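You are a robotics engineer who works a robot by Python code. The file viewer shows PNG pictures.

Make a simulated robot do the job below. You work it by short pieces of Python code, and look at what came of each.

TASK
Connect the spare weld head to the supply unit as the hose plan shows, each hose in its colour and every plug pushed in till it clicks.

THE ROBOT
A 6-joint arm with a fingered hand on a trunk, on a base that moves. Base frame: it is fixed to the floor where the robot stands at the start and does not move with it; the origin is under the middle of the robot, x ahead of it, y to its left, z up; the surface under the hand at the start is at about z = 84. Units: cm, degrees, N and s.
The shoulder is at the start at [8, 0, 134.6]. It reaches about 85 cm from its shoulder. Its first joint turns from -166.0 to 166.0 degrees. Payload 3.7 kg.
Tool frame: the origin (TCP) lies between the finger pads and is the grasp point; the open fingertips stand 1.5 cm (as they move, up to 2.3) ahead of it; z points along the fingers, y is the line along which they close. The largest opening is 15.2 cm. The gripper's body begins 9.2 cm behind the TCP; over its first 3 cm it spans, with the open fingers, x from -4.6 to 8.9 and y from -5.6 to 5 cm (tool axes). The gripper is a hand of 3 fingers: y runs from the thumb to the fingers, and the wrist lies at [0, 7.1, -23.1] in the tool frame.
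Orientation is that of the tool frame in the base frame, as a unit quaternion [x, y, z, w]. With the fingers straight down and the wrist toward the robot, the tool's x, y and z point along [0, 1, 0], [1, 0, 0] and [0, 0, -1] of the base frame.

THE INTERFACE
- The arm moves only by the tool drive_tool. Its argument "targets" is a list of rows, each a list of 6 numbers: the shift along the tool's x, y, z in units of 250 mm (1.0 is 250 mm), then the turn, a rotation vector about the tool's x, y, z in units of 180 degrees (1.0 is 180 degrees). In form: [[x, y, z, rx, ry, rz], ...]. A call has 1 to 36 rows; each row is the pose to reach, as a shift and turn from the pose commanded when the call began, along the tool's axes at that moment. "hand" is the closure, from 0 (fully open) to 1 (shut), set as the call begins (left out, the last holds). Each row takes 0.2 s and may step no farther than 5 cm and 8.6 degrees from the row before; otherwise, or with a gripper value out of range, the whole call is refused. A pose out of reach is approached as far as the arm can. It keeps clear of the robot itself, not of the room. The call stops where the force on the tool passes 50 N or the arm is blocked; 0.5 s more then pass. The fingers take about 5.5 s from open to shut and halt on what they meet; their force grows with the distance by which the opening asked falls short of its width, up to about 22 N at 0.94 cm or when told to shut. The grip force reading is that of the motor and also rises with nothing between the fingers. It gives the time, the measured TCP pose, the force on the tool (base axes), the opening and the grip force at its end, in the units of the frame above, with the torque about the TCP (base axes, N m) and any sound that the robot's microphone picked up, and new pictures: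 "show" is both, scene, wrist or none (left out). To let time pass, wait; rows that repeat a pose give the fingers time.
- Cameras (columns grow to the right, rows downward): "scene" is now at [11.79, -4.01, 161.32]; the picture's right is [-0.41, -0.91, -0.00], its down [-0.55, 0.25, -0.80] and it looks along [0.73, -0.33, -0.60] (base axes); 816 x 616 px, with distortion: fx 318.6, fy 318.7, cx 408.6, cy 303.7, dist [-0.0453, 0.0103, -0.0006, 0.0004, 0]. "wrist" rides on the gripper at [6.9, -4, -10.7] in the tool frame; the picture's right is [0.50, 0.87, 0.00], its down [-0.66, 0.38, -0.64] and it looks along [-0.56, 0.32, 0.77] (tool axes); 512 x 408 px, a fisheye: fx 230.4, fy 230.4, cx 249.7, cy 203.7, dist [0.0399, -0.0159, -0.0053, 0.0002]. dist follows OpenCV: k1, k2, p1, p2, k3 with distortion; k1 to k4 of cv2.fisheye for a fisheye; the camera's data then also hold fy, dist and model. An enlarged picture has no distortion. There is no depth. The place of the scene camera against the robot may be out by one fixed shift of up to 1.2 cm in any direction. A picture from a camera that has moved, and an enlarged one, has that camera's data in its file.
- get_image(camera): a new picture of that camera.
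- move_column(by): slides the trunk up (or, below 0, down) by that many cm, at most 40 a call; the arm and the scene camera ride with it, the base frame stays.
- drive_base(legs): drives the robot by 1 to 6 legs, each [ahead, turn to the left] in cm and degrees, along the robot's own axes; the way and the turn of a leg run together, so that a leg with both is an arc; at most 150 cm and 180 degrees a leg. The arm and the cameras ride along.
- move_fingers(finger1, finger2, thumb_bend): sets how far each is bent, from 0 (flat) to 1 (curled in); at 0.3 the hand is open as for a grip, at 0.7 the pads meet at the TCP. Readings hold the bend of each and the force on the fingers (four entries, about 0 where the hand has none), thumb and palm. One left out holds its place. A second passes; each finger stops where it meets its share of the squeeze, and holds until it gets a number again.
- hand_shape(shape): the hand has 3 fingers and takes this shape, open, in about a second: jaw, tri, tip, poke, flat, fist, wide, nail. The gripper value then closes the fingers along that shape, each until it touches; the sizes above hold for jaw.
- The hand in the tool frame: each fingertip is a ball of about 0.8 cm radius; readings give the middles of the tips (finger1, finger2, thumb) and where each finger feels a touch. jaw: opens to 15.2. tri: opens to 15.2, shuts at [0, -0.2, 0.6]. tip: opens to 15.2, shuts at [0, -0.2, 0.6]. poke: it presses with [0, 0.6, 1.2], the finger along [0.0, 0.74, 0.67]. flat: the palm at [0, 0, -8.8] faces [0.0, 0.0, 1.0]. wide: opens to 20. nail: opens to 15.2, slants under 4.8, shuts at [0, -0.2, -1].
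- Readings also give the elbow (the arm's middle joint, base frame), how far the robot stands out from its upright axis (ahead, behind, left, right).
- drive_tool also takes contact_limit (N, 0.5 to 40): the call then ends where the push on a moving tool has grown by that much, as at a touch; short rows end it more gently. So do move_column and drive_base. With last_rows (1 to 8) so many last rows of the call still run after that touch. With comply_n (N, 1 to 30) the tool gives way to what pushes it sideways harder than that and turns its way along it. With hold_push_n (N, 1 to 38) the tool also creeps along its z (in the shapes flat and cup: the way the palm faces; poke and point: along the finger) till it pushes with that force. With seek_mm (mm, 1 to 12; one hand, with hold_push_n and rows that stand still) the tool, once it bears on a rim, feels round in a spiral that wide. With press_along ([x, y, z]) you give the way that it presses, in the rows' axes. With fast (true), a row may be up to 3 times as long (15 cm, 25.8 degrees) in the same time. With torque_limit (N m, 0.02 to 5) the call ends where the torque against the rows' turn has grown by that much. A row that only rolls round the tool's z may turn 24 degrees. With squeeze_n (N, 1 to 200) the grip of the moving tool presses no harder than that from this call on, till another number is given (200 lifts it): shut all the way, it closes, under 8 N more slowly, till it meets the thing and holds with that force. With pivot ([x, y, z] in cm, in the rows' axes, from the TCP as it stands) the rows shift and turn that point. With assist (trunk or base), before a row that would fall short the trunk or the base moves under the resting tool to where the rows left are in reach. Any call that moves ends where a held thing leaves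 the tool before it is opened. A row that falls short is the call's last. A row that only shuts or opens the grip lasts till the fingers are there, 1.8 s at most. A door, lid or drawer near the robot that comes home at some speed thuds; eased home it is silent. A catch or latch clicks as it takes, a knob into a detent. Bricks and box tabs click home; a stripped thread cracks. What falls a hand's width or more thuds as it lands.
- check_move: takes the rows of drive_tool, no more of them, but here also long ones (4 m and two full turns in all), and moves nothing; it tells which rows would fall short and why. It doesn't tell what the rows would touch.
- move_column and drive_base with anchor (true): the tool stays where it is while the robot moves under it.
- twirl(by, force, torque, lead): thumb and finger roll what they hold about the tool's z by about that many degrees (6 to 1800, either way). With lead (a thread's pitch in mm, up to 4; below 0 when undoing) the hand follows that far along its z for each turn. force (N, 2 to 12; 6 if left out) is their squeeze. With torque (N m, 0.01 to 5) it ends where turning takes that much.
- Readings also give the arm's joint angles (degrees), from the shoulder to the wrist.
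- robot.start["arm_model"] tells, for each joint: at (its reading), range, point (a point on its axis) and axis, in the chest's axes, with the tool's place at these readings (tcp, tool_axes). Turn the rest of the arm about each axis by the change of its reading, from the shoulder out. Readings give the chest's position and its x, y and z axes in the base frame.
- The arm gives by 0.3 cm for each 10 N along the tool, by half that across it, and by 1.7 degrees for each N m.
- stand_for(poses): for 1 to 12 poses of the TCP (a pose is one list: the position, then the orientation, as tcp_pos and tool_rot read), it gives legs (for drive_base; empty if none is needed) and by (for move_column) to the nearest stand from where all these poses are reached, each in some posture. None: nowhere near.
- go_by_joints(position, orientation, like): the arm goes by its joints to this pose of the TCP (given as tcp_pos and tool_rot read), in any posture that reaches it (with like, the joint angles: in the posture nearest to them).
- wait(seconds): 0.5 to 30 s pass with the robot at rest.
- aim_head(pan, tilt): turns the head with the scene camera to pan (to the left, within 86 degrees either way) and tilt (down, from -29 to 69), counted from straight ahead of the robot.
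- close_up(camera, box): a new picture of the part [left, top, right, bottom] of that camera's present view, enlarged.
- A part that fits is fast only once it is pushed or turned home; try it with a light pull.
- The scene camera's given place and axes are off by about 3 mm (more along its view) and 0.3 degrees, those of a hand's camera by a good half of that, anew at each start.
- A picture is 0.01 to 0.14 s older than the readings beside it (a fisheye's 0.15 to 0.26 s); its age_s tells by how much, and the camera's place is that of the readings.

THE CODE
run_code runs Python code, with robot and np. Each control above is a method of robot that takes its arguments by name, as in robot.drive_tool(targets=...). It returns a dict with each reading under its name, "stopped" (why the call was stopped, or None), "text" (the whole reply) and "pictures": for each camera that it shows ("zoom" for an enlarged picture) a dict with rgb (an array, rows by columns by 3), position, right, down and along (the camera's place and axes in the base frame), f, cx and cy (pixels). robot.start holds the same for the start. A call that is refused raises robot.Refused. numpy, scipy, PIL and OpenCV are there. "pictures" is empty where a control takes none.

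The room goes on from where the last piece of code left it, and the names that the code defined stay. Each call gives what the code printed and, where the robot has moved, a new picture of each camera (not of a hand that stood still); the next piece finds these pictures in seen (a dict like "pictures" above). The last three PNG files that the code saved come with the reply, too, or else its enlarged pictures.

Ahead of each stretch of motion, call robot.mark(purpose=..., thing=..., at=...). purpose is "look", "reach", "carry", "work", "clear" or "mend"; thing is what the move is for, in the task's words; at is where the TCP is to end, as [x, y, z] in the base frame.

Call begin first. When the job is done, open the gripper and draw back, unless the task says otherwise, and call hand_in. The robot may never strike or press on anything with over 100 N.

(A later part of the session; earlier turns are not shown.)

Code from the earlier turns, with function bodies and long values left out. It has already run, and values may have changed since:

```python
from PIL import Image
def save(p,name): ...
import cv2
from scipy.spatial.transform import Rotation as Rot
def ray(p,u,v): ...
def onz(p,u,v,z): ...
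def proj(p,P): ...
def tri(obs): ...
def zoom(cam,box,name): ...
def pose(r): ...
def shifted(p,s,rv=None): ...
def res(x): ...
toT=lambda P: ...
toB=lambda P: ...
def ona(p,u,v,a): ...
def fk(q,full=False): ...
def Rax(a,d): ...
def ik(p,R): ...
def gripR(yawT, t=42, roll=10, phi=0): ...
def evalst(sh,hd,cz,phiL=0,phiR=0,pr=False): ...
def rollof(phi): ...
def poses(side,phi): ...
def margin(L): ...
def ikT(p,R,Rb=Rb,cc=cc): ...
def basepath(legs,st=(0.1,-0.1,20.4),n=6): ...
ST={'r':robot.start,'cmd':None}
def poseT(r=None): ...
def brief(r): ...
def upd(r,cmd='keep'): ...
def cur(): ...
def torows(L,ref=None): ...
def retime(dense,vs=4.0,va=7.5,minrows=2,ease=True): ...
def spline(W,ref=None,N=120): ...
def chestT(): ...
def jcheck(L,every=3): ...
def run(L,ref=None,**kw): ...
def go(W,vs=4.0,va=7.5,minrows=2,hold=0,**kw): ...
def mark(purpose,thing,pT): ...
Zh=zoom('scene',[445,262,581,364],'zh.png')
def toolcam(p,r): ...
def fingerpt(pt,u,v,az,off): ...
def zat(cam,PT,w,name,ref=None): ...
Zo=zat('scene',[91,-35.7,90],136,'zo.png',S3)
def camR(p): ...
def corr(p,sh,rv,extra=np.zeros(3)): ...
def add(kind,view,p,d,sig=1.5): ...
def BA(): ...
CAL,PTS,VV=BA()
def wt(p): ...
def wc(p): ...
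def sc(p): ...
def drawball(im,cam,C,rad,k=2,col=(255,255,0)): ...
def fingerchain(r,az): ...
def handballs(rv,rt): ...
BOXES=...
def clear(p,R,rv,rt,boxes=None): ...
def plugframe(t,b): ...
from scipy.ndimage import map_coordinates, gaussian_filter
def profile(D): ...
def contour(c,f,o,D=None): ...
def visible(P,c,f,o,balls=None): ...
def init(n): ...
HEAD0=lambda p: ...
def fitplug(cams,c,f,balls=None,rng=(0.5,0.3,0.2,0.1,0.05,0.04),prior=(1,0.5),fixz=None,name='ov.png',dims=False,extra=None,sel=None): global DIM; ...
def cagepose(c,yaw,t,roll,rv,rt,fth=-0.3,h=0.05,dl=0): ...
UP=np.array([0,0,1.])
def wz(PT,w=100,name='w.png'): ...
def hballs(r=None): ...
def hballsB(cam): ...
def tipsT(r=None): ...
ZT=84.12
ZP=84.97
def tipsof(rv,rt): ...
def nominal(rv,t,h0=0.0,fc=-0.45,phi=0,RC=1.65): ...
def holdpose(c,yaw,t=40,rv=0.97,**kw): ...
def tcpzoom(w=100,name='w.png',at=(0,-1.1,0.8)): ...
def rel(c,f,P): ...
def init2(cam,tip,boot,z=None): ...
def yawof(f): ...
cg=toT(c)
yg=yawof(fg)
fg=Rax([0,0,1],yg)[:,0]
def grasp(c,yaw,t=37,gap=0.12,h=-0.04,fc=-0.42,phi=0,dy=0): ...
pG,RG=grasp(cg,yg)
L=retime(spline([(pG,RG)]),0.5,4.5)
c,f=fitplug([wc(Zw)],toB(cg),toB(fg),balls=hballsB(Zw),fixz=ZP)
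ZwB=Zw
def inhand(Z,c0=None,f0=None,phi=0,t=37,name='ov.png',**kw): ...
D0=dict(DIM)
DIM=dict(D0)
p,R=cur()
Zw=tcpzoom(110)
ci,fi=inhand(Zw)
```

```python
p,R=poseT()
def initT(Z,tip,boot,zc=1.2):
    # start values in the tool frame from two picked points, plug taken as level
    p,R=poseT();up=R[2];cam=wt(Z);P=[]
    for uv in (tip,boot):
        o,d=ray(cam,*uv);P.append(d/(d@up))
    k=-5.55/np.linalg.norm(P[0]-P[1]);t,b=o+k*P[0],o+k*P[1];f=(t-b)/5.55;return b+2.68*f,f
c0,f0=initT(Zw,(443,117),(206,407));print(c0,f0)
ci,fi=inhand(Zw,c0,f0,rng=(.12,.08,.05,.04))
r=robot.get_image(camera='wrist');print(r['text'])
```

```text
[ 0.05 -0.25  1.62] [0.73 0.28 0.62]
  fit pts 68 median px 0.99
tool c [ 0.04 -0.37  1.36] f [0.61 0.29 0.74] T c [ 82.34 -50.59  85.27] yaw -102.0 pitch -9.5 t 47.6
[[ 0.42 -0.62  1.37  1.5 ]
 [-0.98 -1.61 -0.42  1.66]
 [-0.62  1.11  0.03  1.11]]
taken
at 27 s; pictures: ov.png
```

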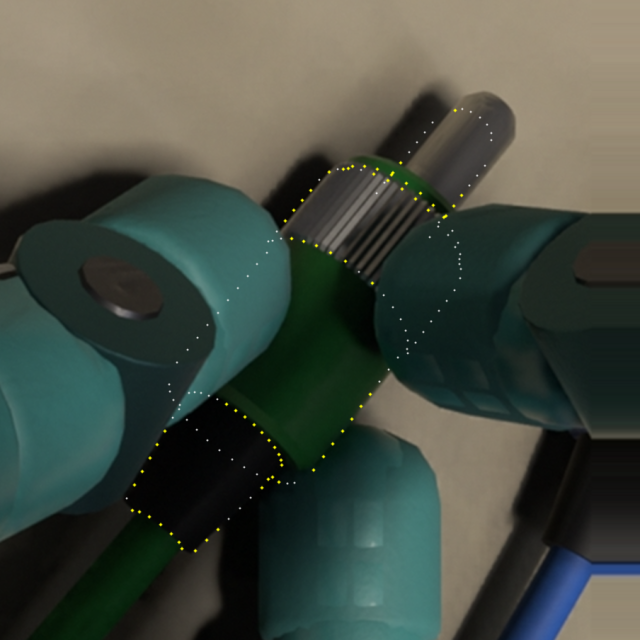

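```python
from scipy.optimize import differential_evolution, minimize
def template(c,f,o):
    P,Tn,ID=contour(c,f,o);v=o-c;v=v-f*(v@f);v/=np.linalg.norm(v);M=np.stack([f,v,np.cross(f,v)],1)
    return (P-c)@M,Tn@M,ID,P
def gradimg(p,s):
    im=np.log(np.asarray(p['rgb']).astype(float)+12);m=im.mean(2,keepdims=True);im=np.concatenate([m,1.3*(im-m)],2)
    return gaussian_filter(im,(s,s,0),order=(0,1,0)),gaussian_filter(im,(s,s,0),order=(1,0,0))
def fit2(cams,c,f,balls=None,sp=0.25,sa=0.12,name='ov.png',pen=None,seed=0,quiet=False):
    rs=np.random.RandomState(seed);c=np.array(c,float);f=np.array(f,float);f/=np.linalg.norm(f)
    e=np.cross(f,[0.1,0.2,1]);e/=np.linalg.norm(e);g_=np.cross(f,e)
    def un(X):
        F=f+X[:,3:4]*e+X[:,4:5]*g_;return c+X[:,:3],F/np.linalg.norm(F,axis=1)[:,None]
    X=rs.randn(300,5)*[sp,sp,sp,sa,sa];best=np.zeros(5);X[0]=0
    for s,gens in ((4,45),(2,35),(1.1,45)):
        cb,fb=[a[0] for a in un(best[None])];data=[]
        for p in cams:
            Pl,Tl,ID,P=template(cb,fb,p['position']);vis=visible(P,cb,fb,p['position'],balls)
            scale=p['f']/((cb-p['position'])@p['along']);ss=max(1,s*scale/70)
            gx,gy=gradimg(p,ss);data.append((p,Pl[vis],Tl[vis],(gx*gx).sum(2)*ss*ss,(gx*gy).sum(2)*ss*ss,(gy*gy).sum(2)*ss*ss,vis))
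        def score(X):
            C,F=un(X);tot=np.zeros(len(X))
            for p,Pl,Tl,Jxx,Jxy,Jyy,_ in data:
                o=p['position'];V=o-C;V-=F*(V*F).sum(1)[:,None];V/=np.linalg.norm(V,axis=1)[:,None];M=np.stack([F,V,np.cross(F,V)],1)@camR(p)
                Q=((C-o)@camR(p))[:,None,:]+Pl@M;Q2=Q+0.02*(Tl@M)
                uv=Q[...,:2]/Q[...,2:];t=Q2[...,:2]/Q2[...,2:]-uv;t/=np.linalg.norm(t,axis=2)[...,None]
                co=[uv[...,1]*p['f']+p['cy'],uv[...,0]*p['f']+p['cx']]
                a,b,d=[map_coordinates(J,co,order=1) for J in(Jxx,Jxy,Jyy)]
                gn=a*t[...,1]**2-2*b*t[...,0]*t[...,1]+d*t[...,0]**2;gt=a+d-gn
                g=np.sqrt(np.maximum(gn-3*gt,0));tot+=(g/(g+0.12)).sum(1)
            tot-=0.25*((X/[sp,sp,sp,sa,sa])**2).sum(1)
            if pen is not None: tot-=pen(C,F)
            return tot
        if s<4: X=X+rs.randn(*X.shape)*[.02,.02,.04,.012,.012]*s
        S=score(X)
        for k in range(gens):
            n=len(X);top=np.argsort(-S)[rs.randint(0,n//6,n)];Fm=rs.uniform(.3,.8,(n,1))
            Y=X+Fm*(X[top]-X)+Fm*(X[rs.permutation(n)]-X[rs.permutation(n)]);SY=score(Y);m=SY>S;X[m]=Y[m];S[m]=SY[m]
        best=X[S.argmax()]
    cb,fb=[a[0] for a in un(best[None])]
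    if not quiet: print('  score',round(S.max(),1),'of',sum(len(d[1]) for d in data))
    if name:
        ims=[]
        for d in data:
            p=d[0];uv=proj(p,contour(cb,fb,p['position'])[0]);m=uv.mean(0);h=max(60,np.ptp(uv,axis=0).max()*0.68);k=350/h
            im=(255*(np.asarray(p['rgb'])/255.)**0.65).astype(np.uint8)
            im=cv2.warpAffine(im,np.array([[k,0,350-k*m[0]],[0,k,350-k*m[1]]]),(700,700),flags=cv2.INTER_CUBIC)
            for (u,v),ww in zip((uv-m)*k+350,d[-1]):
                if ww: cv2.circle(im,(int(round(u)),int(round(v))),1,(255,255,0),-1)
            ims.append(im)
        Image.fromarray(np.concatenate(ims,1)).save(name)
    ST['score']=S.max()
    return cb,fb
def inhand(Z,c0=None,f0=None,phi=0,t=37,name='ov.png',**kw):
    x,R,tp=nominal(1.05,t,phi=phi)
    if c0 is None: c0=-R.T@x[3:];f0=R[0]
    c,f=fit2([wt(Z)],c0,f0,balls=hballs(),name=name,**kw)
    p,R=poseT();T=np.array(ST['r']['fingertips']);q=rel(R@c,R@f,T@R.T)
    print('tool c',c,'f',f,'T c',R@c+p,'yaw',round(yawof(R@f),1),'pitch',round(np.degrees(np.arcsin((R@f)[2])),1),'t',round(np.degrees(np.arcsin(f[2])),1));print(np.c_[q,np.hypot(q[:,1],q[:,2])].round(2).tolist())
    return c,f
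import time;t0=time.time()
ci,fi=inhand(Zw,c0,f0);print(time.time()-t0)
inhand(ZwB,name='ov2.png')
def orient(ft,yaw,lean,pitch=0):
    u=-np.array([0,0,1.]);u=u-ft*(u@ft);u/=np.linalg.norm(u);M=np.stack([ft,np.cross(u,ft),u],0)
    return Rax([0,0,1],yaw)@Rax([0,1,0],-pitch)@Rax([1,0,0],-lean)@M
def place(ct,ft,tipT,yaw=-0.4,lean=10,pitch=0):
    R=orient(ft,yaw,lean,pitch);return np.array(tipT)-R@(ct+DIM['tip']*ft),R
Rb,cc=chestT()
for lean in (0,10,20,30,40):
    for d in (-2,1.5):
        p,R=place(ci,fi,PTS['BUS']+[d,0,0],lean=lean);print(lean,d,ikT(p,R,Rb,cc),clear(p,R,1.25,1.6))
```

```text
score 37.0 of 92
tool c [ 0.09 -0.3   1.47] f [0.71 0.28 0.64] T c [ 82.27 -50.7   85.23] yaw -100.0 pitch -1.4 t 39.8
[[0.46, -0.59, 1.33, 1.46], [-1.21, -1.52, -0.24, 1.54], [-0.69, 1.18, 0.16, 1.19]]
3.197768211364746
  score 50.7 of 116
tool c [ 0.2  -1.13  1.29] f [0.77 0.16 0.61] T c [ 83.12 -50.57  85.31] yaw -92.6 pitch 0.8 t 37.8
[[0.59, -1.49, 1.23, 1.93], [-1.25, -2.19, -0.27, 2.21], [-0.36, 0.42, 0.1, 0.43]]
0 -2 (array([  25.25,   34.56,    0.  ,   67.66,   43.39, -111.04,   22.97]), np.float64(54.16467613673612)) ('gauge2', np.float64(2.68), 7, np.float64(5.28))
0 1.5 (array([  22.44,   40.11,    0.  ,   57.17,   42.48, -105.54,   21.57]), np.float64(56.42435219825122)) ('supply', np.float64(-0.35), 9, np.float64(5.28))
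10 -2 (array([  22.04,   29.91,    0.  ,   78.01,   35.64, -109.34,   23.15]), np.float64(51.50391584147636)) ('gauge2', np.float64(2.42), 7, np.float64(5.19))
10 1.5 (array([  19.26,   34.95,    0.  ,   68.86,   34.82, -104.44,   22.96]), np.float64(53.87696993519769)) ('gauge2', np.float64(-0.79), 6, np.float64(5.19))
20 -2 (array([  18.36,   25.73,    0.  ,   85.79,   26.97, -106.44,   22.37]), np.float64(49.2337329580517)) ('gauge2', np.float64(2.41), 7, np.float64(4.98))
20 1.5 (array([  15.65,   30.63,    0.  ,   77.25,   26.22, -102.04,   23.04]), np.float64(51.71285117927819)) ('gauge2', np.float64(-0.97), 6, np.float64(4.98))
30 -2 (array([  14.29,   21.83,    0.  ,   91.33,   17.72, -102.22,   21.35]), np.float64(47.48349344324208)) ('gauge2', np.float64(2.48), 7, np.float64(4.63))
30 1.5 (array([ 11.71,  26.77,   0.  ,  83.07,  17.01, -98.33,  22.67]), np.float64(50.05121238052436)) ('gauge2', np.float64(-0.83), 6, np.float64(4.63))
40 -2 (array([  9.94,  18.2 ,   0.  ,  94.7 ,   8.12, -96.63,  20.75]), np.float64(46.367681073776424)) ('gauge2', np.float64(2.59), 6, np.float64(4.1))
40 1.5 (array([  7.56,  23.29,   0.  ,  86.56,   7.41, -93.31,  22.54]), np.float64(48.9957182772483)) ('gauge2', np.float64(-0.79), 4, np.float64(4.1))
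at 27 s; pictures: ov.png, ov2.png
```

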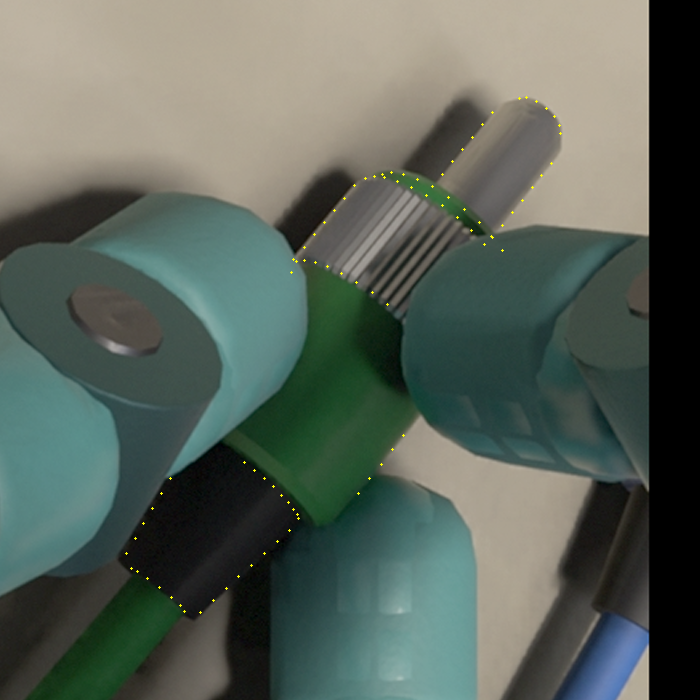

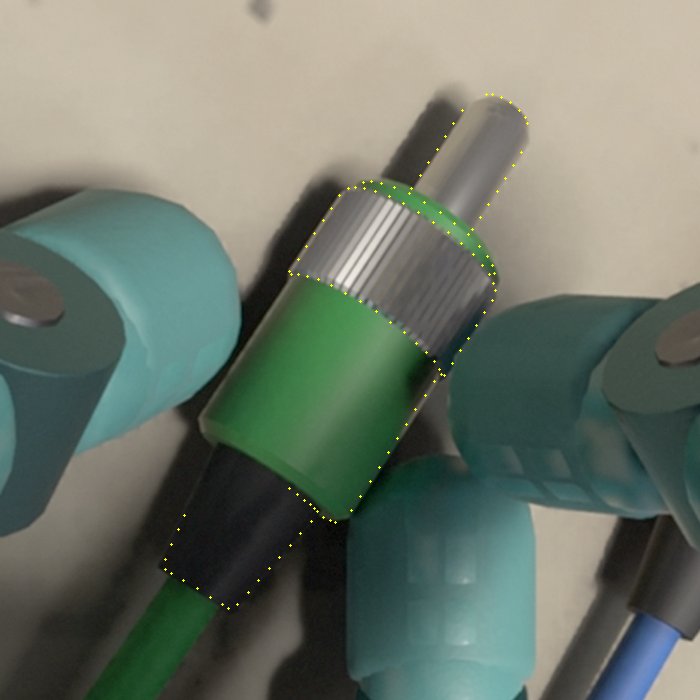

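```python
def placec(ct,ft,cT,yaw,lean=0,pitch=0):
    R=orient(ft,yaw,lean,pitch);return np.array(cT)-R@ct,R
p,R=poseT();l=np.cross(UP,R@fi);print('lean now',np.degrees(np.arctan2(-R[:,2]@l,-R[2,2])))
W=[placec(ci,fi,[82.1,-50.5,86.0],-96,3),placec(ci,fi,[81.5,-48.8,87.5],-70,3)]
L=retime(spline(W),1.0,5)
print([clear(p,R,1.25,1.6)[1] for p,R in L])
assert min(clear(p,R,1.25,1.6)[1] for p,R in L)>0.4
mark('carry','green hose plug to BUS',[88,-44.8,91])
r=run(L+[L[-1]])
Zw=tcpzoom(120,at=(0.2,-0.3,1.4))
ci,fi=inhand(Zw,ci,fi,sa=0.2)
```

```text
lean now -4.90530923132966
[np.float64(0.34), np.float64(-0.49), np.float64(-0.93), np.float64(-0.84), np.float64(-0.92), np.float64(-1.03), np.float64(-0.18), np.float64(0.46), np.float64(0.81)]
Traceback (most recent call last):
  File "code35", line 8, in <module>
    assert min(clear(p,R,1.25,1.6)[1] for p,R in L)>0.4
           ^^^^^^^^^^^^^^^^^^^^^^^^^^^^^^^^^^^^^^^^^^^^
AssertionError
at 27 s; pictures: none, as the robot has not moved
```

```python
W=[placec(ci,fi,[81.7,-50.6,86.0],-96,-5),placec(ci,fi,[80.8,-48.8,87.5],-70,-4)]
L=retime(spline(W),1.0,5)
print([clear(p,R,1.25,1.6)[1] for p,R in L])
assert min(clear(p,R,1.25,1.6)[1] for p,R in L)>0.4
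mark('carry','green hose plug to BUS',[88,-44.8,91])
r=run(L+[L[-1]])
Zw=tcpzoom(120,at=(0.2,-0.3,1.4))
ci,fi=inhand(Zw,ci,fi,sa=0.2)
```

```text
[np.float64(0.94), np.float64(1.25), np.float64(1.39), np.float64(1.37), np.float64(1.66), np.float64(2.13), np.float64(2.61), np.float64(2.92), np.float64(3.07)]
t 28.7 stop stopped in row 5: the held thing left the tool; the commanded pose is now the measured one tcpT [ 80.62 -49.22  88.28] F_T [-0.58  0.42  0.1 ] tq [-0.03 -0.01  0.01] q [10.2, 16.1, 0.0, 89.9, 8.1, -59.1, 108.6]
  bend [0.69, 0.69, 0.7] ff [0.1, 0.0, 0.0, 0.1, 0.0, 0.1] tips [[0.93, 0.54, 0.58], [-0.78, 0.56, 0.7], [0.03, -0.89, 0.76]] gap 0.15 gf 0.0
  extra {"joints allow a turn about the tool's z of": [40.0, -300.0], 'stopped in row 5': 'the held thing left the tool; the commanded pose is now the measured one'}
  score 21.4 of 61
tool c [-0.34 -1.02  2.13] f [0.54 0.48 0.69] T c [ 81.7  -50.02  86.31] yaw -98.6 pitch -5.2 t 43.7
[[0.37, -1.08, 2.27, 2.51], [-0.47, -1.87, 1.0, 2.12], [-0.68, -0.24, 1.23, 1.25]]
at 29 s; pictures: scene, wrist, w.png, ov.png
```

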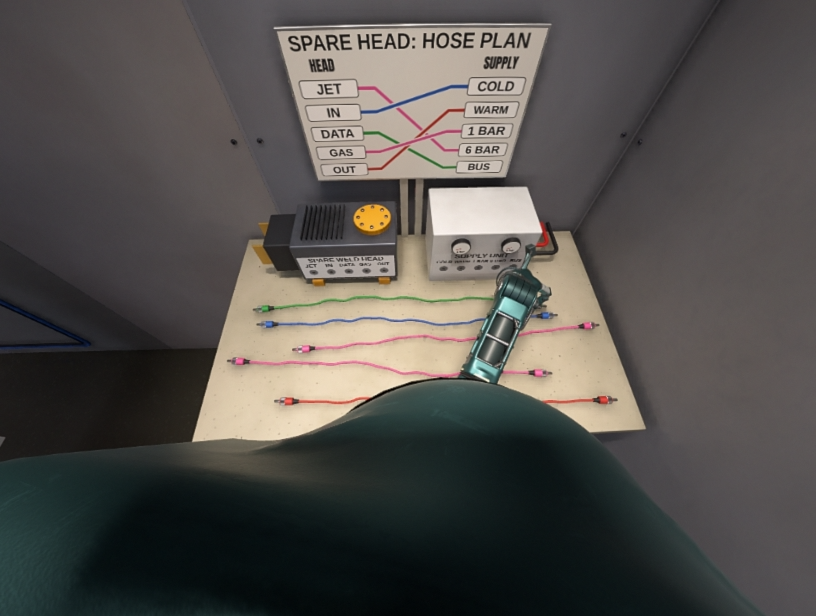

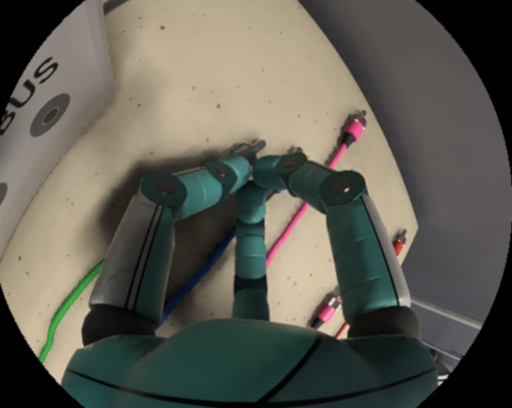

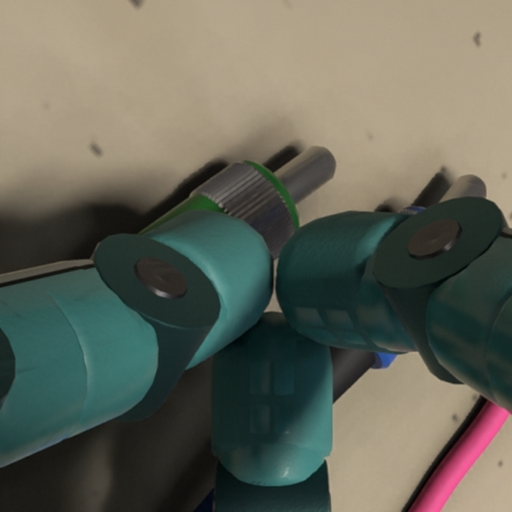

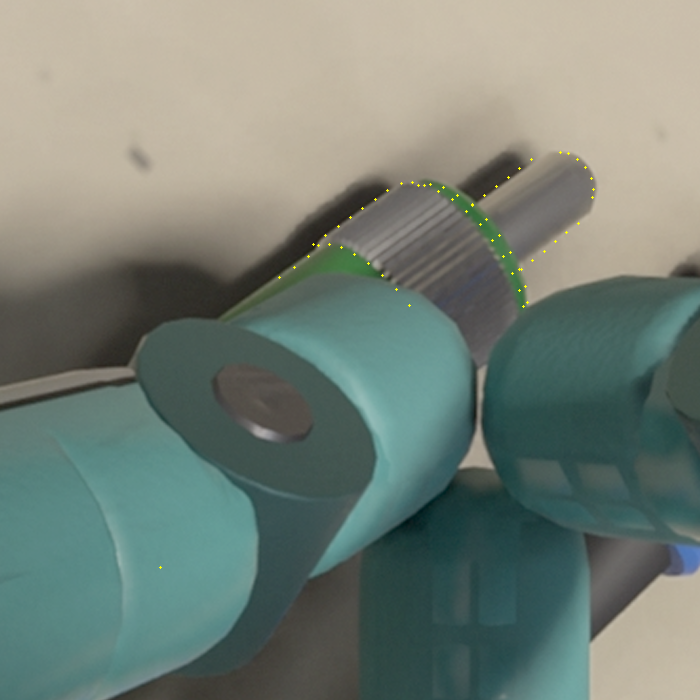

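```python
bend=lambda r:float(0.7-(r-0.82)/19)
mark('mend','green hose, supply-side plug',[81.6,-49.5,86])
r=upd(robot.move_fingers(finger1=bend(1.8),finger2=bend(2.15),thumb_bend=bend(2.9)))
Zw=tcpzoom(120,at=(0.2,-0.8,1.4))
c,f=fit2([wc(Zw)],toB([81.6,-50.1,ZP]),toB(Rax([0,0,1],-98)[:,0]),balls=hballsB(Zw));print(toT(c),toT(f),yawof(toT(f)))
Zs=zoom('scene',[230,270,366,372],'s.png')
```

```text
t 29.6 stop None tcpT [ 80.62 -49.22  88.28] F_T [ 0.27 -0.43  0.3 ] tq [0.01 0.01 0.01] q [10.2, 16.1, 0.0, 89.9, 7.9, -59.1, 108.7]
  bend [0.64, 0.63, 0.6] ff [0.0, 0.0, 0.0, 0.0, 0.1, 0.0] tips [[1.73, 0.96, 0.59], [-1.74, 1.14, 0.6], [-0.09, -2.81, 0.6]] gap 2.65 gf 0.0
  extra {'mean force': [0.02, -0.12, -0.38]}
  score 47.0 of 115
[ 81.42 -50.54  85.24] [-0.21 -0.98 -0.01] -102.07208208054583
at 30 s; pictures: scene, wrist, w.png, ov.png, s.png
```

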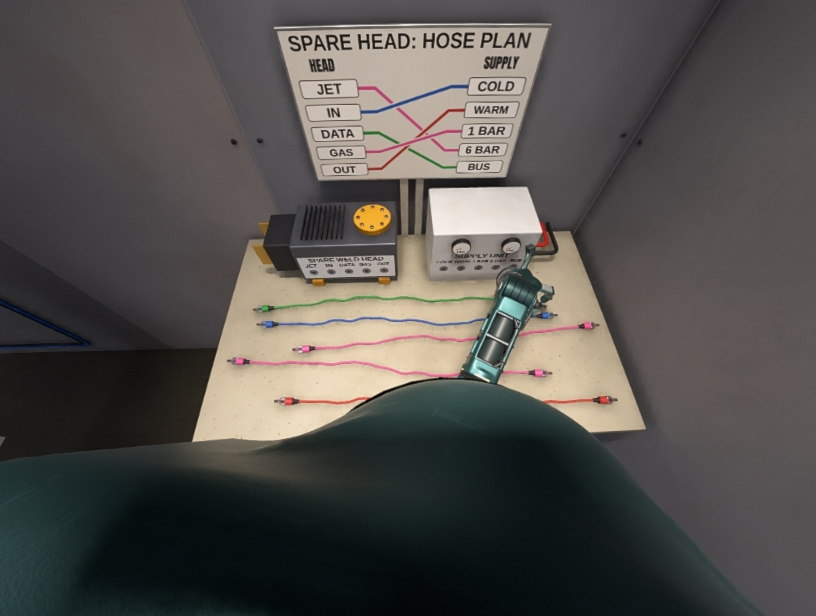

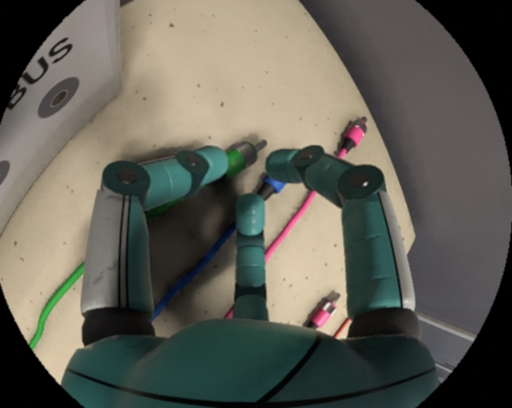

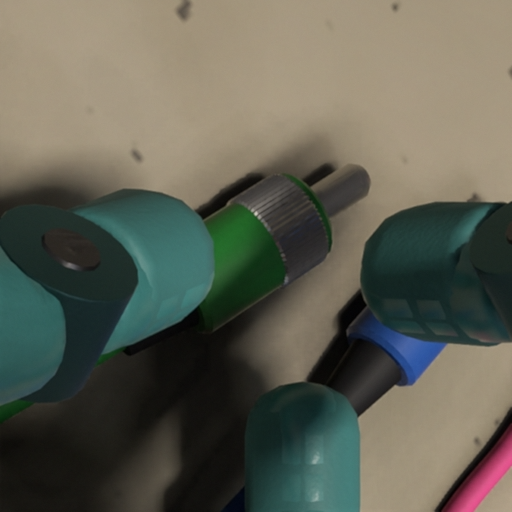

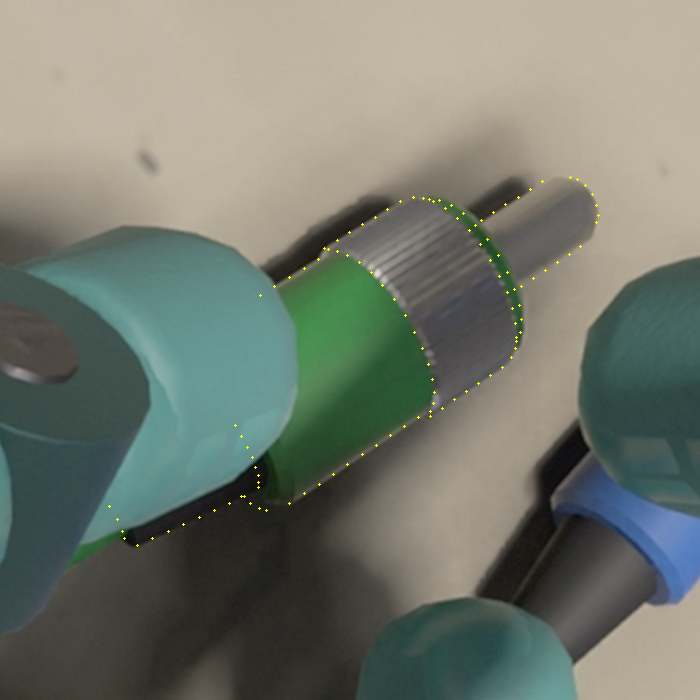

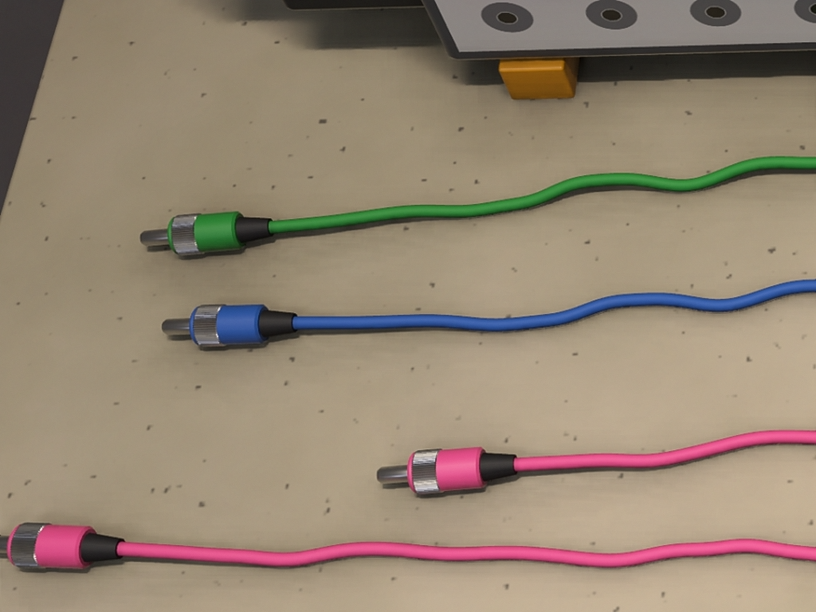

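```python
DIM={k:v*1.015 for k,v in D0.items()}
c,f=fit2([wc(Zw)],c,f,balls=hballsB(Zw),name=None);cg=toT(c);yg=yawof(toT(f));print(cg,yg);cg[2]=ZP
AZ=(30,150,270)
def tips3(rr): return np.array([[r*np.cos(np.radians(a)),r*np.sin(np.radians(a)),0.62] for r,a in zip(rr,AZ)])
def balls3(rr): return np.concatenate([fingerchain(r,a) for r,a in zip(rr,AZ)]+[[[0,0,-12.5,4.9],[0,2,-16.5,4.6],[7.45,-4.3,-11.5,1.3],[0,7.06,-23.07,5]]])
def clr(p,R,rr,obst=None):
    H=balls3(rr);C=H[:,:3]@R.T+p;out={}
    for n,(lo,hi) in BOXES.items():
        d=np.maximum(np.array(lo)-C,C-np.array(hi));s=np.linalg.norm(np.maximum(d,0),axis=1)+np.minimum(d.max(1),0)-H[:,3]
        if n.startswith('gauge'):
            m=(np.array(lo)+hi)/2;s=np.hypot(np.maximum(lo[0]-C[:,0],0),np.maximum(np.hypot(C[:,1]-m[1],C[:,2]-m[2])-2.4,0))-H[:,3]
        out[n]=(round(float(s.min()),2),int(s.argmin()))
    k=min(out,key=lambda n:out[n][0]);res=[k,out[k][0],out[k][1],round(float((C[:,2]-H[:,3]).min()-ZT),2)]
    if obst is not None:
        d=np.linalg.norm(C[:,None]-obst[None,:,:3],axis=2)-H[:,3:4]-obst[None,:,3];res+=[round(float(d.min()),2),int(d.min(1).argmin())]
    return res
# gauges from two scene views
for a,b in (((251,264),(317,186)),((473,254),(617,179))): print('gauge face',toT(tri([(HEAD0(Zh),*a),(sc(Zo),*b)])[0]))
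def pinch(c,yaw,t=58,ph=30,fp=-0.55,side='R',h=-0.04,mis=0):
    r2=3.81*np.sin(np.radians(ph));rt=3.3*np.cos(np.radians(ph))-0.5*r2
    if side=='R': rr=[1.8,r2,rt];phi=ph;k=1
    else: rr=[r2,1.8,rt];phi=180-ph;k=0
    R=gripR(yaw+mis,t=t,roll=0,phi=phi);tp=tips3(rr);m=(tp[k]+tp[2])/2
    return np.array(c)+Rax([0,0,1],yaw)@[fp,0,h]-R@m,R,rr
blue=np.array([[78.1,b,ZP,.87] for b in np.arange(-53.8,-51.6,.4)]+[[78.1,b,ZP,.5] for b in (-51,-50.5,-50)]+[[78.1,b,max(ZT+.3,ZP-(b+50)*.1),.3] for b in np.arange(-49.7,-40,.4)])
for t in (48,54,60):
    for ph in (15,22,30):
        for mis in (0,8,16):
            p,R,rr=pinch(cg,yg,t,ph,mis=mis);ro=[1.8,rr[1]+.5,rr[2]+.5]
            print(t,ph,mis,clr(p,R,ro,blue),ikT(p,R,Rb,cc)[0][4:].round(0),round(ikT(p,R,Rb,cc)[1],1))
```

```text
score 48.2 of 115
[ 81.36 -50.61  85.06] -101.98075473500721
gauge face [ 89.14 -29.6   99.46]
gauge face [ 88.69 -41.39  99.84]
48 15 0 ['supply', 1.58, 47, -0.29, -0.58, 24] [-27. -50. 147.] 53.3
48 15 8 ['gauge2', 1.59, 47, -0.29, -0.94, 24] [-17. -48. 133.] 51.8
48 15 16 ['gauge2', 1.75, 47, -0.29, -1.02, 24] [ -6. -47. 119.] 50.6
48 22 0 ['supply', 0.39, 47, -0.26, -0.47, 24] [-21. -53. 138.] 53.5
48 22 8 ['gauge2', 0.68, 47, -0.26, -0.73, 24] [-12. -52. 125.] 52.1
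48 22 16 ['gauge2', 0.64, 47, -0.26, -0.87, 26] [ -3. -52. 111.] 50.9
48 30 0 ['supply', -0.91, 47, -0.22, -0.22, 26] [-17. -56. 128.] 54.0
48 30 8 ['supply', -0.29, 47, -0.22, -0.45, 26] [ -9. -56. 116.] 52.5
48 30 16 ['gauge2', -0.42, 47, -0.22, -0.6, 26] [ -1. -57. 104.] 51.4
54 15 0 ['gauge2', 0.77, 47, -0.47, -0.69, 23] [-36. -47. 153.] 54.1
54 15 8 ['gauge2', 0.94, 47, -0.47, -1.02, 23] [-26. -44. 139.] 52.5
54 15 16 ['gauge2', 1.62, 47, -0.47, -0.98, 24] [-14. -41. 123.] 51.1
54 22 0 ['supply', 0.12, 47, -0.27, -0.59, 24] [-30. -50. 143.] 54.3
54 22 8 ['gauge2', -0.05, 47, -0.27, -0.92, 24] [-21. -47. 129.] 52.6
54 22 16 ['gauge2', 0.53, 47, -0.27, -1.02, 24] [-10. -46. 114.] 51.2
54 30 0 ['supply', -1.16, 47, -0.23, -0.38, 24] [-25. -53. 132.] 54.6
54 30 8 ['supply', -0.38, 47, -0.23, -0.61, 24] [-17. -52. 120.] 53.0
54 30 16 ['gauge2', -0.47, 47, -0.23, -0.76, 26] [ -8. -52. 106.] 51.6
60 15 0 ['gauge2', 0.09, 47, -0.72, -0.86, 22] [-47. -45. 160.] 55.2
60 15 8 ['gauge2', 0.73, 47, -0.72, -1.12, 23] [-37. -40. 146.] 53.4
60 15 16 ['gauge2', 1.7, 47, -0.72, -0.82, 23] [-24. -36. 129.] 51.8
60 22 0 ['gauge2', -0.16, 47, -0.35, -0.72, 23] [-41. -47. 149.] 55.2
60 22 8 ['gauge2', -0.26, 47, -0.35, -1.01, 24] [-31. -43. 135.] 53.4
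60 22 16 ['gauge2', 0.63, 47, -0.35, -1.09, 24] [-19. -41. 119.] 51.9
60 30 0 ['supply', -1.4, 47, -0.24, -0.52, 24] [-34. -50. 138.] 55.5
60 30 8 ['supply', -0.46, 47, -0.24, -0.81, 24] [-26. -48. 125.] 53.7
60 30 16 ['gauge2', -0.01, 47, -0.24, -0.9, 24] [-16. -46. 110.] 52.1
at 30 s; pictures: none, as the robot has not moved
```

```python
BOXES['gauge1']=([88.9,-32.0,97.2],[91,-27.2,102]);BOXES['gauge2']=([88.9,-44.0,97.2],[91,-39.2,102])
pG,RG,rr=pinch(cg,yg,52,19,fp=-0.6,h=0.0);ro=[1.95,2.08,2.8];print(rr,clr(pG,RG,ro,blue))
W=[(pG+[-0.1,0,1.6],Rax([0,0,1],4)@RG),(pG+[0,0,0.5],RG)]
L=retime(spline(W),1.0,6)
print([clr(p,R,ro)[1] for p,R in L]);fg=Rax([0,0,1],yg)[:,0]
for p,R in L:
    q=rel(cg,fg,tips3(ro)@R.T+p);print(np.hypot(q[:,1],q[:,2]),q[:,2])
assert min(clr(p,R,ro)[1] for p,R in L)>0.4
r=run(L+[L[-1]])
Zw=tcpzoom(120,at=(0.2,-0.5,1.4))
p,R=poseT()
ci,fi=inhand(Zw,R.T@(cg-p),R.T@fg);print(L[-1][0],np.degrees(Rot.from_matrix(R@RG.T).as_rotvec()))
```

```text
[1.8, np.float64(1.240414668481767), np.float64(2.500003965236862)] ['supply', 0.7, 47, -0.42, -0.69, 24]
[1.76, 1.31, 0.78, 0.38, 0.42, 0.67, 0.7]
[4.22 3.19 2.8 ] [4.14 1.85 2.36]
[4.27 3.14 2.76] [4.18 1.81 2.26]
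[4.26 3.02 2.68] [4.16 1.69 2.08]
[4.12 2.84 2.52] [3.99 1.44 1.8 ]
[3.64 2.53 2.24] [3.48 0.89 1.25]
[3.12 2.34 2.03] [2.93 0.34 0.7 ]
[2.86 2.28 1.98] [2.65 0.07 0.42]
Traceback (most recent call last):
  File "code39", line 9, in <module>
    assert min(clr(p,R,ro)[1] for p,R in L)>0.4
           ^^^^^^^^^^^^^^^^^^^^^^^^^^^^^^^^^^^^
AssertionError
at 30 s; pictures: none, as the robot has not moved
```

```python
ro=[1.95,1.7,2.8]
W=[(pG+[-0.4,0,1.8],Rax([0,0,1],4)@RG),(pG+[0,0,0.5],RG)]
L=retime(spline(W),1.0,6)
print([clr(p,R,ro)[1] for p,R in L])
assert min(clr(p,R,ro)[1] for p,R in L)>0.45
r=run(L+[L[-1]])
r=upd(robot.move_fingers(finger2=bend(1.6)))
Zw=tcpzoom(120,at=(0.2,-0.5,1.4))
p,R=poseT()
ci,fi=inhand(Zw,R.T@(cg-p),R.T@fg);print(L[-1][0],np.degrees(Rot.from_matrix(R@RG.T).as_rotvec()))
```

```text
[1.8, 1.41, 0.93, 0.56, 0.56, 0.72, 0.7]
t 31.2 stop None tcpT [ 80.64 -49.76  86.74] F_T [-0.83  0.22  3.8 ] tq [0.09 0.13 0.03] q [0.4, 22.7, 0.0, 71.0, -28.8, -50.6, 143.4]
  bend [0.64, 0.64, 0.6] ff [0.1, 0.0, 0.0, 0.0, 0.1, 0.1] tips [[1.73, 0.96, 0.59], [-1.74, 1.01, 0.56], [0.03, -2.84, 0.61]] gap 2.71 gf 0.1
  extra {"joints allow a turn about the tool's z of": [10.0, -100.0]}
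t 32.1 stop None tcpT [ 80.69 -49.66  86.66] F_T [-1.3  0.9  2.8] tq [0.1  0.09 0.  ] q [0.5, 22.6, 0.0, 71.0, -28.6, -50.5, 143.4]
  bend [0.64, 0.65, 0.6] ff [0.0, 0.0, 0.0, 0.1, 0.1, 0.0] tips [[1.73, 0.96, 0.59], [-1.53, 0.92, 0.64], [0.03, -2.84, 0.61]] gap 2.71 gf 0.1
  extra {'mean force': [-0.65, 0.87, 2.72]}
  score 60.1 of 132
tool c [-0.43 -1.1   1.63] f [0.55 0.21 0.81] T c [ 81.42 -50.63  85.06] yaw -102.7 pitch -1.9 t 53.8
[[0.79, -1.24, 2.8, 3.06], [-0.98, -2.29, 0.27, 2.31], [-0.94, 1.77, 0.5, 1.84]]
[ 80.79 -49.89  86.49] [ 0.06 -0.22  0.48]
at 32 s; pictures: scene, wrist, w.png, ov.png
```

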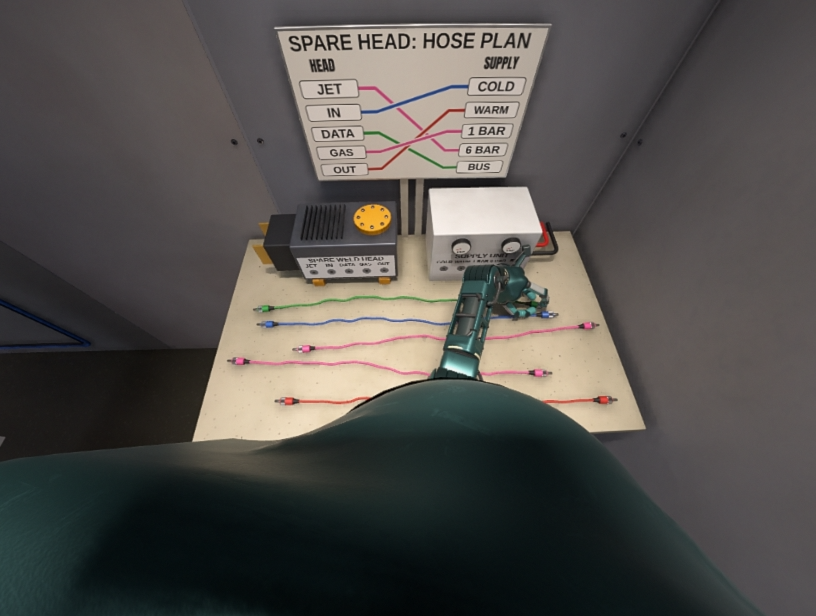

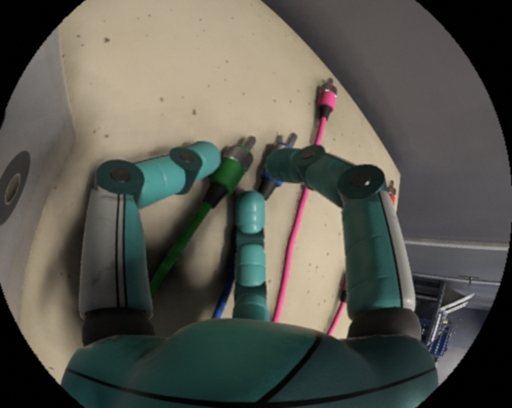

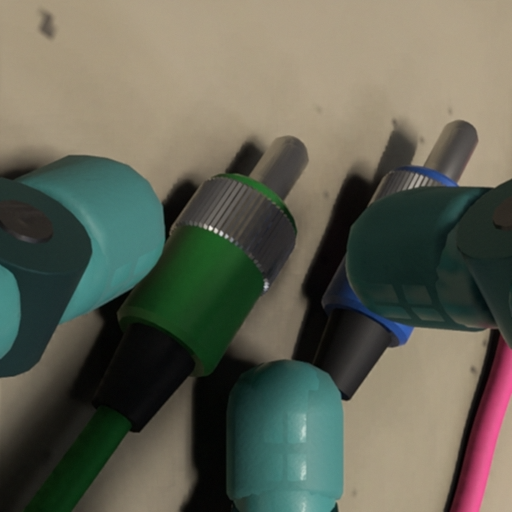

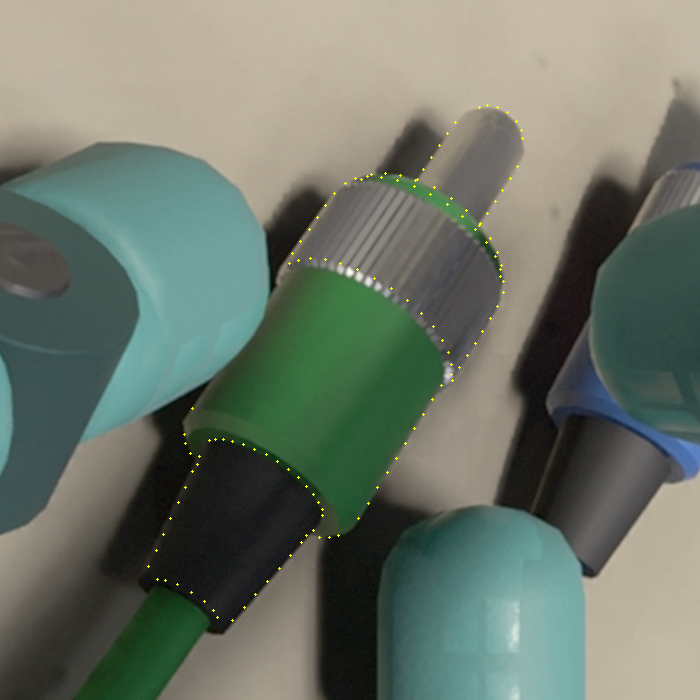

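```python
cg=np.array([81.47,-50.72,ZP]);yg=-102.5;fg=Rax([0,0,1],yg)[:,0]
pG,RG,rr=pinch(cg,yg,38,22,fp=-0.5,h=-0.1);ro=[1.95,1.78,2.84];print(rr,clr(pG,RG,ro,blue))
L=retime(spline([(pG+[0,0,0.45],RG)]),1.0,5)+[(pG+[0,0,h],RG) for h in (0.25,0.1,0,0,0)]
print([clr(p,R,ro)[1] for p,R in L])
assert min(clr(p,R,ro)[1] for p,R in L)>0.3
r=run(L)
Zw=tcpzoom(120,at=(0.2,-0.5,1.4))
p,R=poseT()
ci,fi=inhand(Zw,R.T@(cg-p),R.T@fg);print(L[-1][0],np.degrees(Rot.from_matrix(R@RG.T).as_rotvec()));print(tipsT())
```

```text
[1.8, np.float64(1.4272511209146248), np.float64(2.3460811596130857)] ['supply', 0.93, 47, -0.23, -0.15, 24]
[0.71, 0.73, 0.75, 0.81, 0.93, 0.93, 0.93, 0.93, 0.93, 0.93]
t 34.7 stop None tcpT [ 81.14 -50.31  86.2 ] F_T [-0.54  0.87  5.3 ] tq [ 0.02 -0.07  0.06] q [6.7, 25.9, 0.0, 72.8, -8.1, -57.9, 132.3]
  bend [0.64, 0.65, 0.6] ff [0.0, 0.1, 0.0, 0.1, 5.5, 0.0] tips [[1.73, 0.96, 0.59], [-1.53, 0.92, 0.64], [0.01, -2.75, 0.62]] gap 2.66 gf 3.2
  extra {'mean force': [-0.44, 0.45, 4.76], 'touch': [None, None, [-0.51, -3.01, 1.54]], "joints allow a turn about the tool's z of": [20.0, -90.0]}
  score 63.6 of 144
tool c [-0.27 -0.63  1.12] f [0.7  0.3  0.65] T c [ 81.55 -50.72  85.02] yaw -103.1 pitch -2.3 t 40.4
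[[1.53, -0.72, 1.99, 2.11], [-0.73, -1.92, -0.03, 1.92], [-0.76, 2.06, 0.05, 2.06]]
[ 81.   -50.42  85.9 ] [-0.23 -0.47  0.18]
[[ 80.49 -52.13  86.95]
 [ 79.85 -49.57  85.02]
 [ 83.73 -50.45  85.1 ]]
at 35 s; pictures: scene, wrist, w.png, ov.png
```

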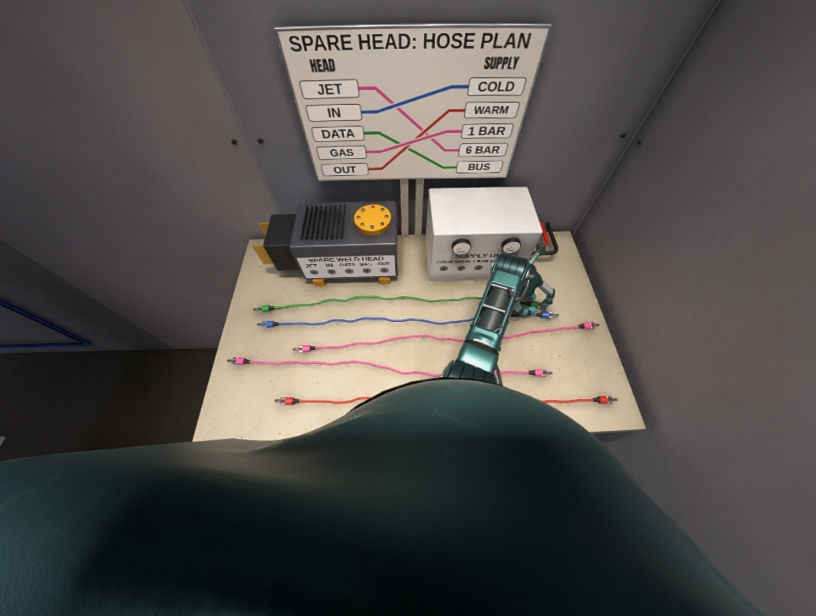

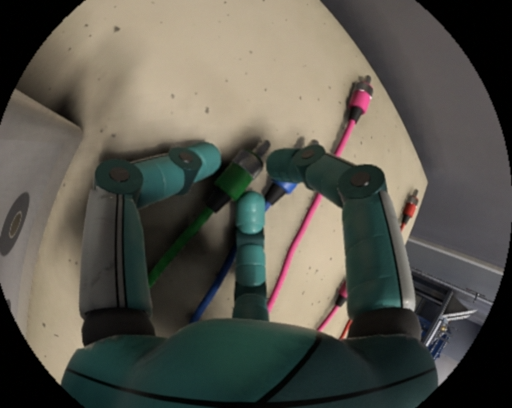

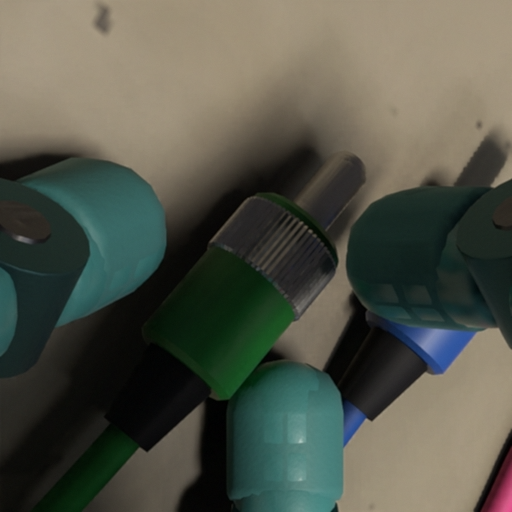

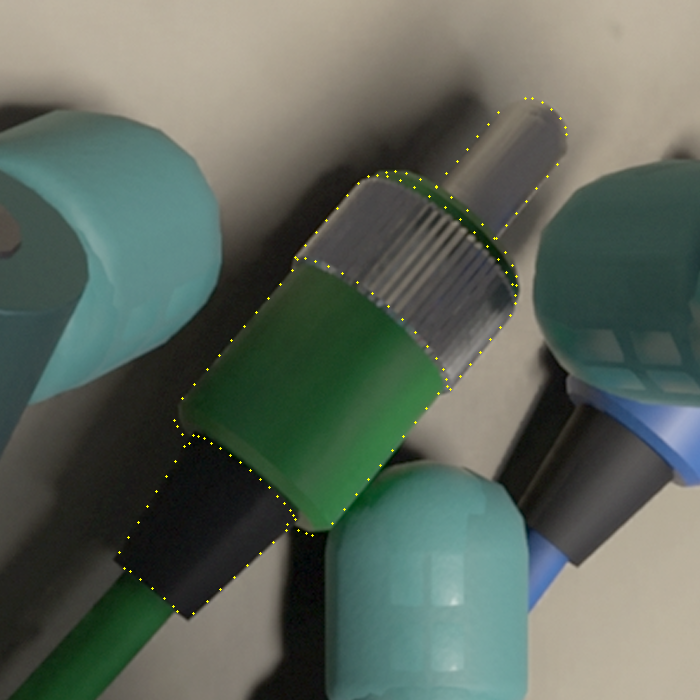

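```python
p,R=cur();th=p+R@np.array([0,-2.75,.62]);M=Rax(fg,3.0)
Pn=(th+M@(p-th)+0.1*fg,M@R);print(tips3(ro)@Pn[1].T+Pn[0]-(tips3(ro)@R.T+p))
r=run([Pn,Pn,Pn]);print(tipsT())
r=upd(robot.move_fingers(finger2=bend(0.95),thumb_bend=bend(1.9)));print(tipsT())
Zw=tcpzoom(120,at=(0.2,-0.5,1.4))
ci,fi=inhand(Zw,ci,fi)
```

```text
[[-0.11 -0.08 -0.15]
 [-0.01 -0.1  -0.21]
 [-0.02 -0.1   0.  ]]
t 35.9 stop None tcpT [ 80.87 -50.47  86.09] F_T [-1.52  1.78  5.7 ] tq [0.14 0.12 0.05] q [7.5, 23.9, 0.0, 75.2, -6.5, -55.6, 131.9]
  bend [0.64, 0.66, 0.63] ff [0.0, 0.3, 0.1, 0.0, 0.3, 0.1] tips [[1.73, 0.96, 0.59], [-1.37, 0.84, 0.47], [0.03, -2.26, 0.7]] gap 2.13 gf 0.1
  extra {'mean force': [-0.99, 1.17, 5.67], 'touch': [None, [-2.19, 0.68, 1.17], None], "joints allow a turn about the tool's z of": [20.0, -100.0]}
[[ 80.19 -52.28  86.8 ]
 [ 79.76 -49.74  85.06]
 [ 83.03 -50.7   85.16]]
t 37.3 stop None tcpT [ 80.98 -50.55  86.12] F_T [ 1.27 -1.13  4.6 ] tq [-0.02  0.02  0.  ] q [7.5, 23.9, 0.0, 75.0, -6.6, -55.1, 131.8]
  bend [0.64, 0.67, 0.63] ff [0.1, 14.1, 0.1, 0.0, 10.5, 0.0] tips [[1.73, 0.96, 0.59], [-1.08, 0.77, 0.7], [0.04, -1.91, 0.56]] gap 1.79 gf 11.7
  extra {'mean force': [-0.06, 1.04, 4.62], 'touch': [None, [-1.07, 0.15, 0.92], [-0.2, -1.21, 0.45]]}
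[[ 80.29 -52.36  86.85]
 [ 79.97 -50.2   85.07]
 [ 82.81 -50.76  85.37]]
  score 50.3 of 116
tool c [-0.07 -0.62  1.15] f [0.73 0.24 0.64] T c [ 81.48 -51.15  85.06] yaw -99.3 pitch -1.8 t 39.9
[[1.33, -0.97, 1.83, 2.07], [-0.7, -1.64, -0.02, 1.64], [-0.62, 1.25, 0.28, 1.29]]
at 37 s; pictures: scene, wrist, w.png, ov.png
```

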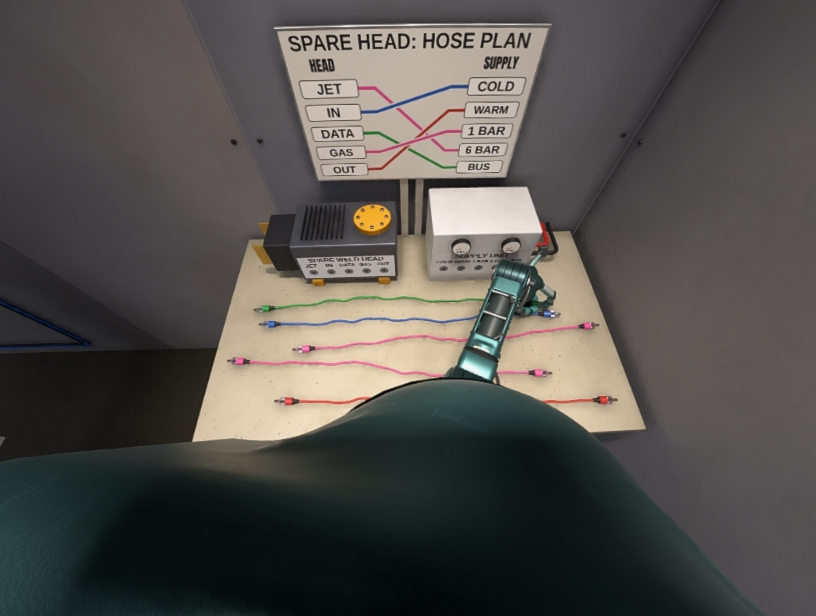

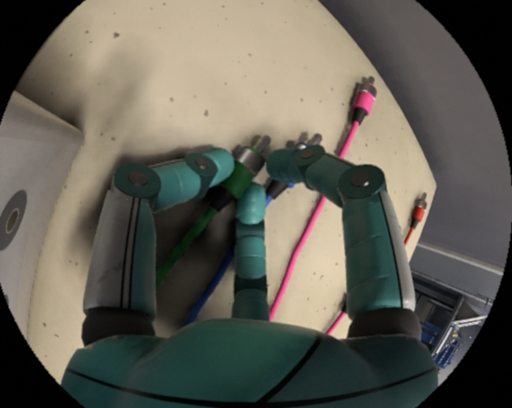

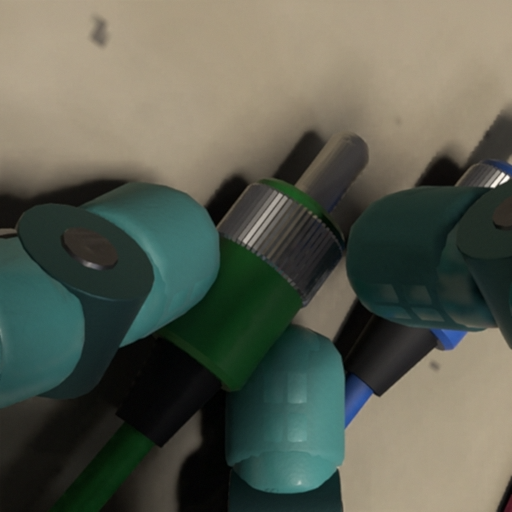

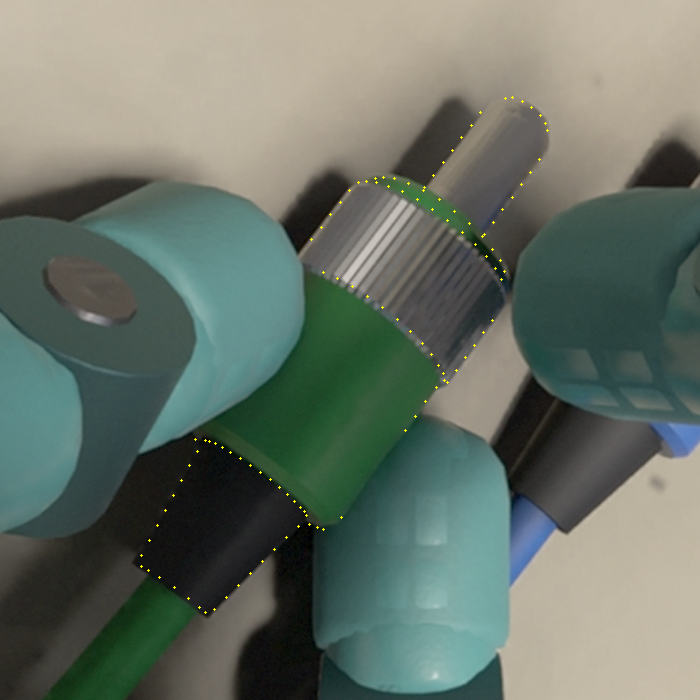

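```python
p,R=cur()
mark('carry','green hose plug to BUS',[88,-44.8,91])
r=run([(p+[-0.0,0,0.25],R),(p+[-0.1,0.1,0.7],R),(p+[-0.25,0.2,1.2],R),(p+[-0.3,0.3,1.4],R)]);print(tipsT())
Zw=tcpzoom(120,at=(0.2,-0.5,1.4))
ci,fi=inhand(Zw,ci,fi,sa=0.2)
```

```text
t 38.5 stop None tcpT [ 80.68 -50.21  87.17] F_T [ 0.57 -0.11 -0.3 ] tq [-0.01 -0.    0.01] q [7.4, 23.2, 0.0, 79.0, -6.5, -58.5, 131.6]
  bend [0.64, 0.71, 0.64] ff [0.0, 5.2, 0.1, 0.1, 5.0, 0.1] tips [[1.73, 0.96, 0.59], [-0.59, 0.32, 0.39], [0.03, -2.52, 0.98]] gap 2.47 gf 5.3
  extra {'touch': [None, [-0.58, -0.29, 0.73], [-0.25, -2.02, 1.03]], "joints allow a turn about the tool's z of": [20.0, -110.0]}
[[ 80.   -52.02  87.88]
 [ 80.23 -50.    86.57]
 [ 83.07 -50.59  85.97]]
  score 54.8 of 121
tool c [ 0.19 -1.12  1.2 ] f [0.8  0.22 0.57] T c [ 81.71 -50.98  86.13] yaw -96.7 pitch 3.2 t 34.4
[[1.33, -1.57, 1.68, 2.3], [-0.77, -1.58, 0.48, 1.65], [-0.56, 1.31, -0.14, 1.32]]
at 39 s; pictures: scene, wrist, w.png, ov.png
```

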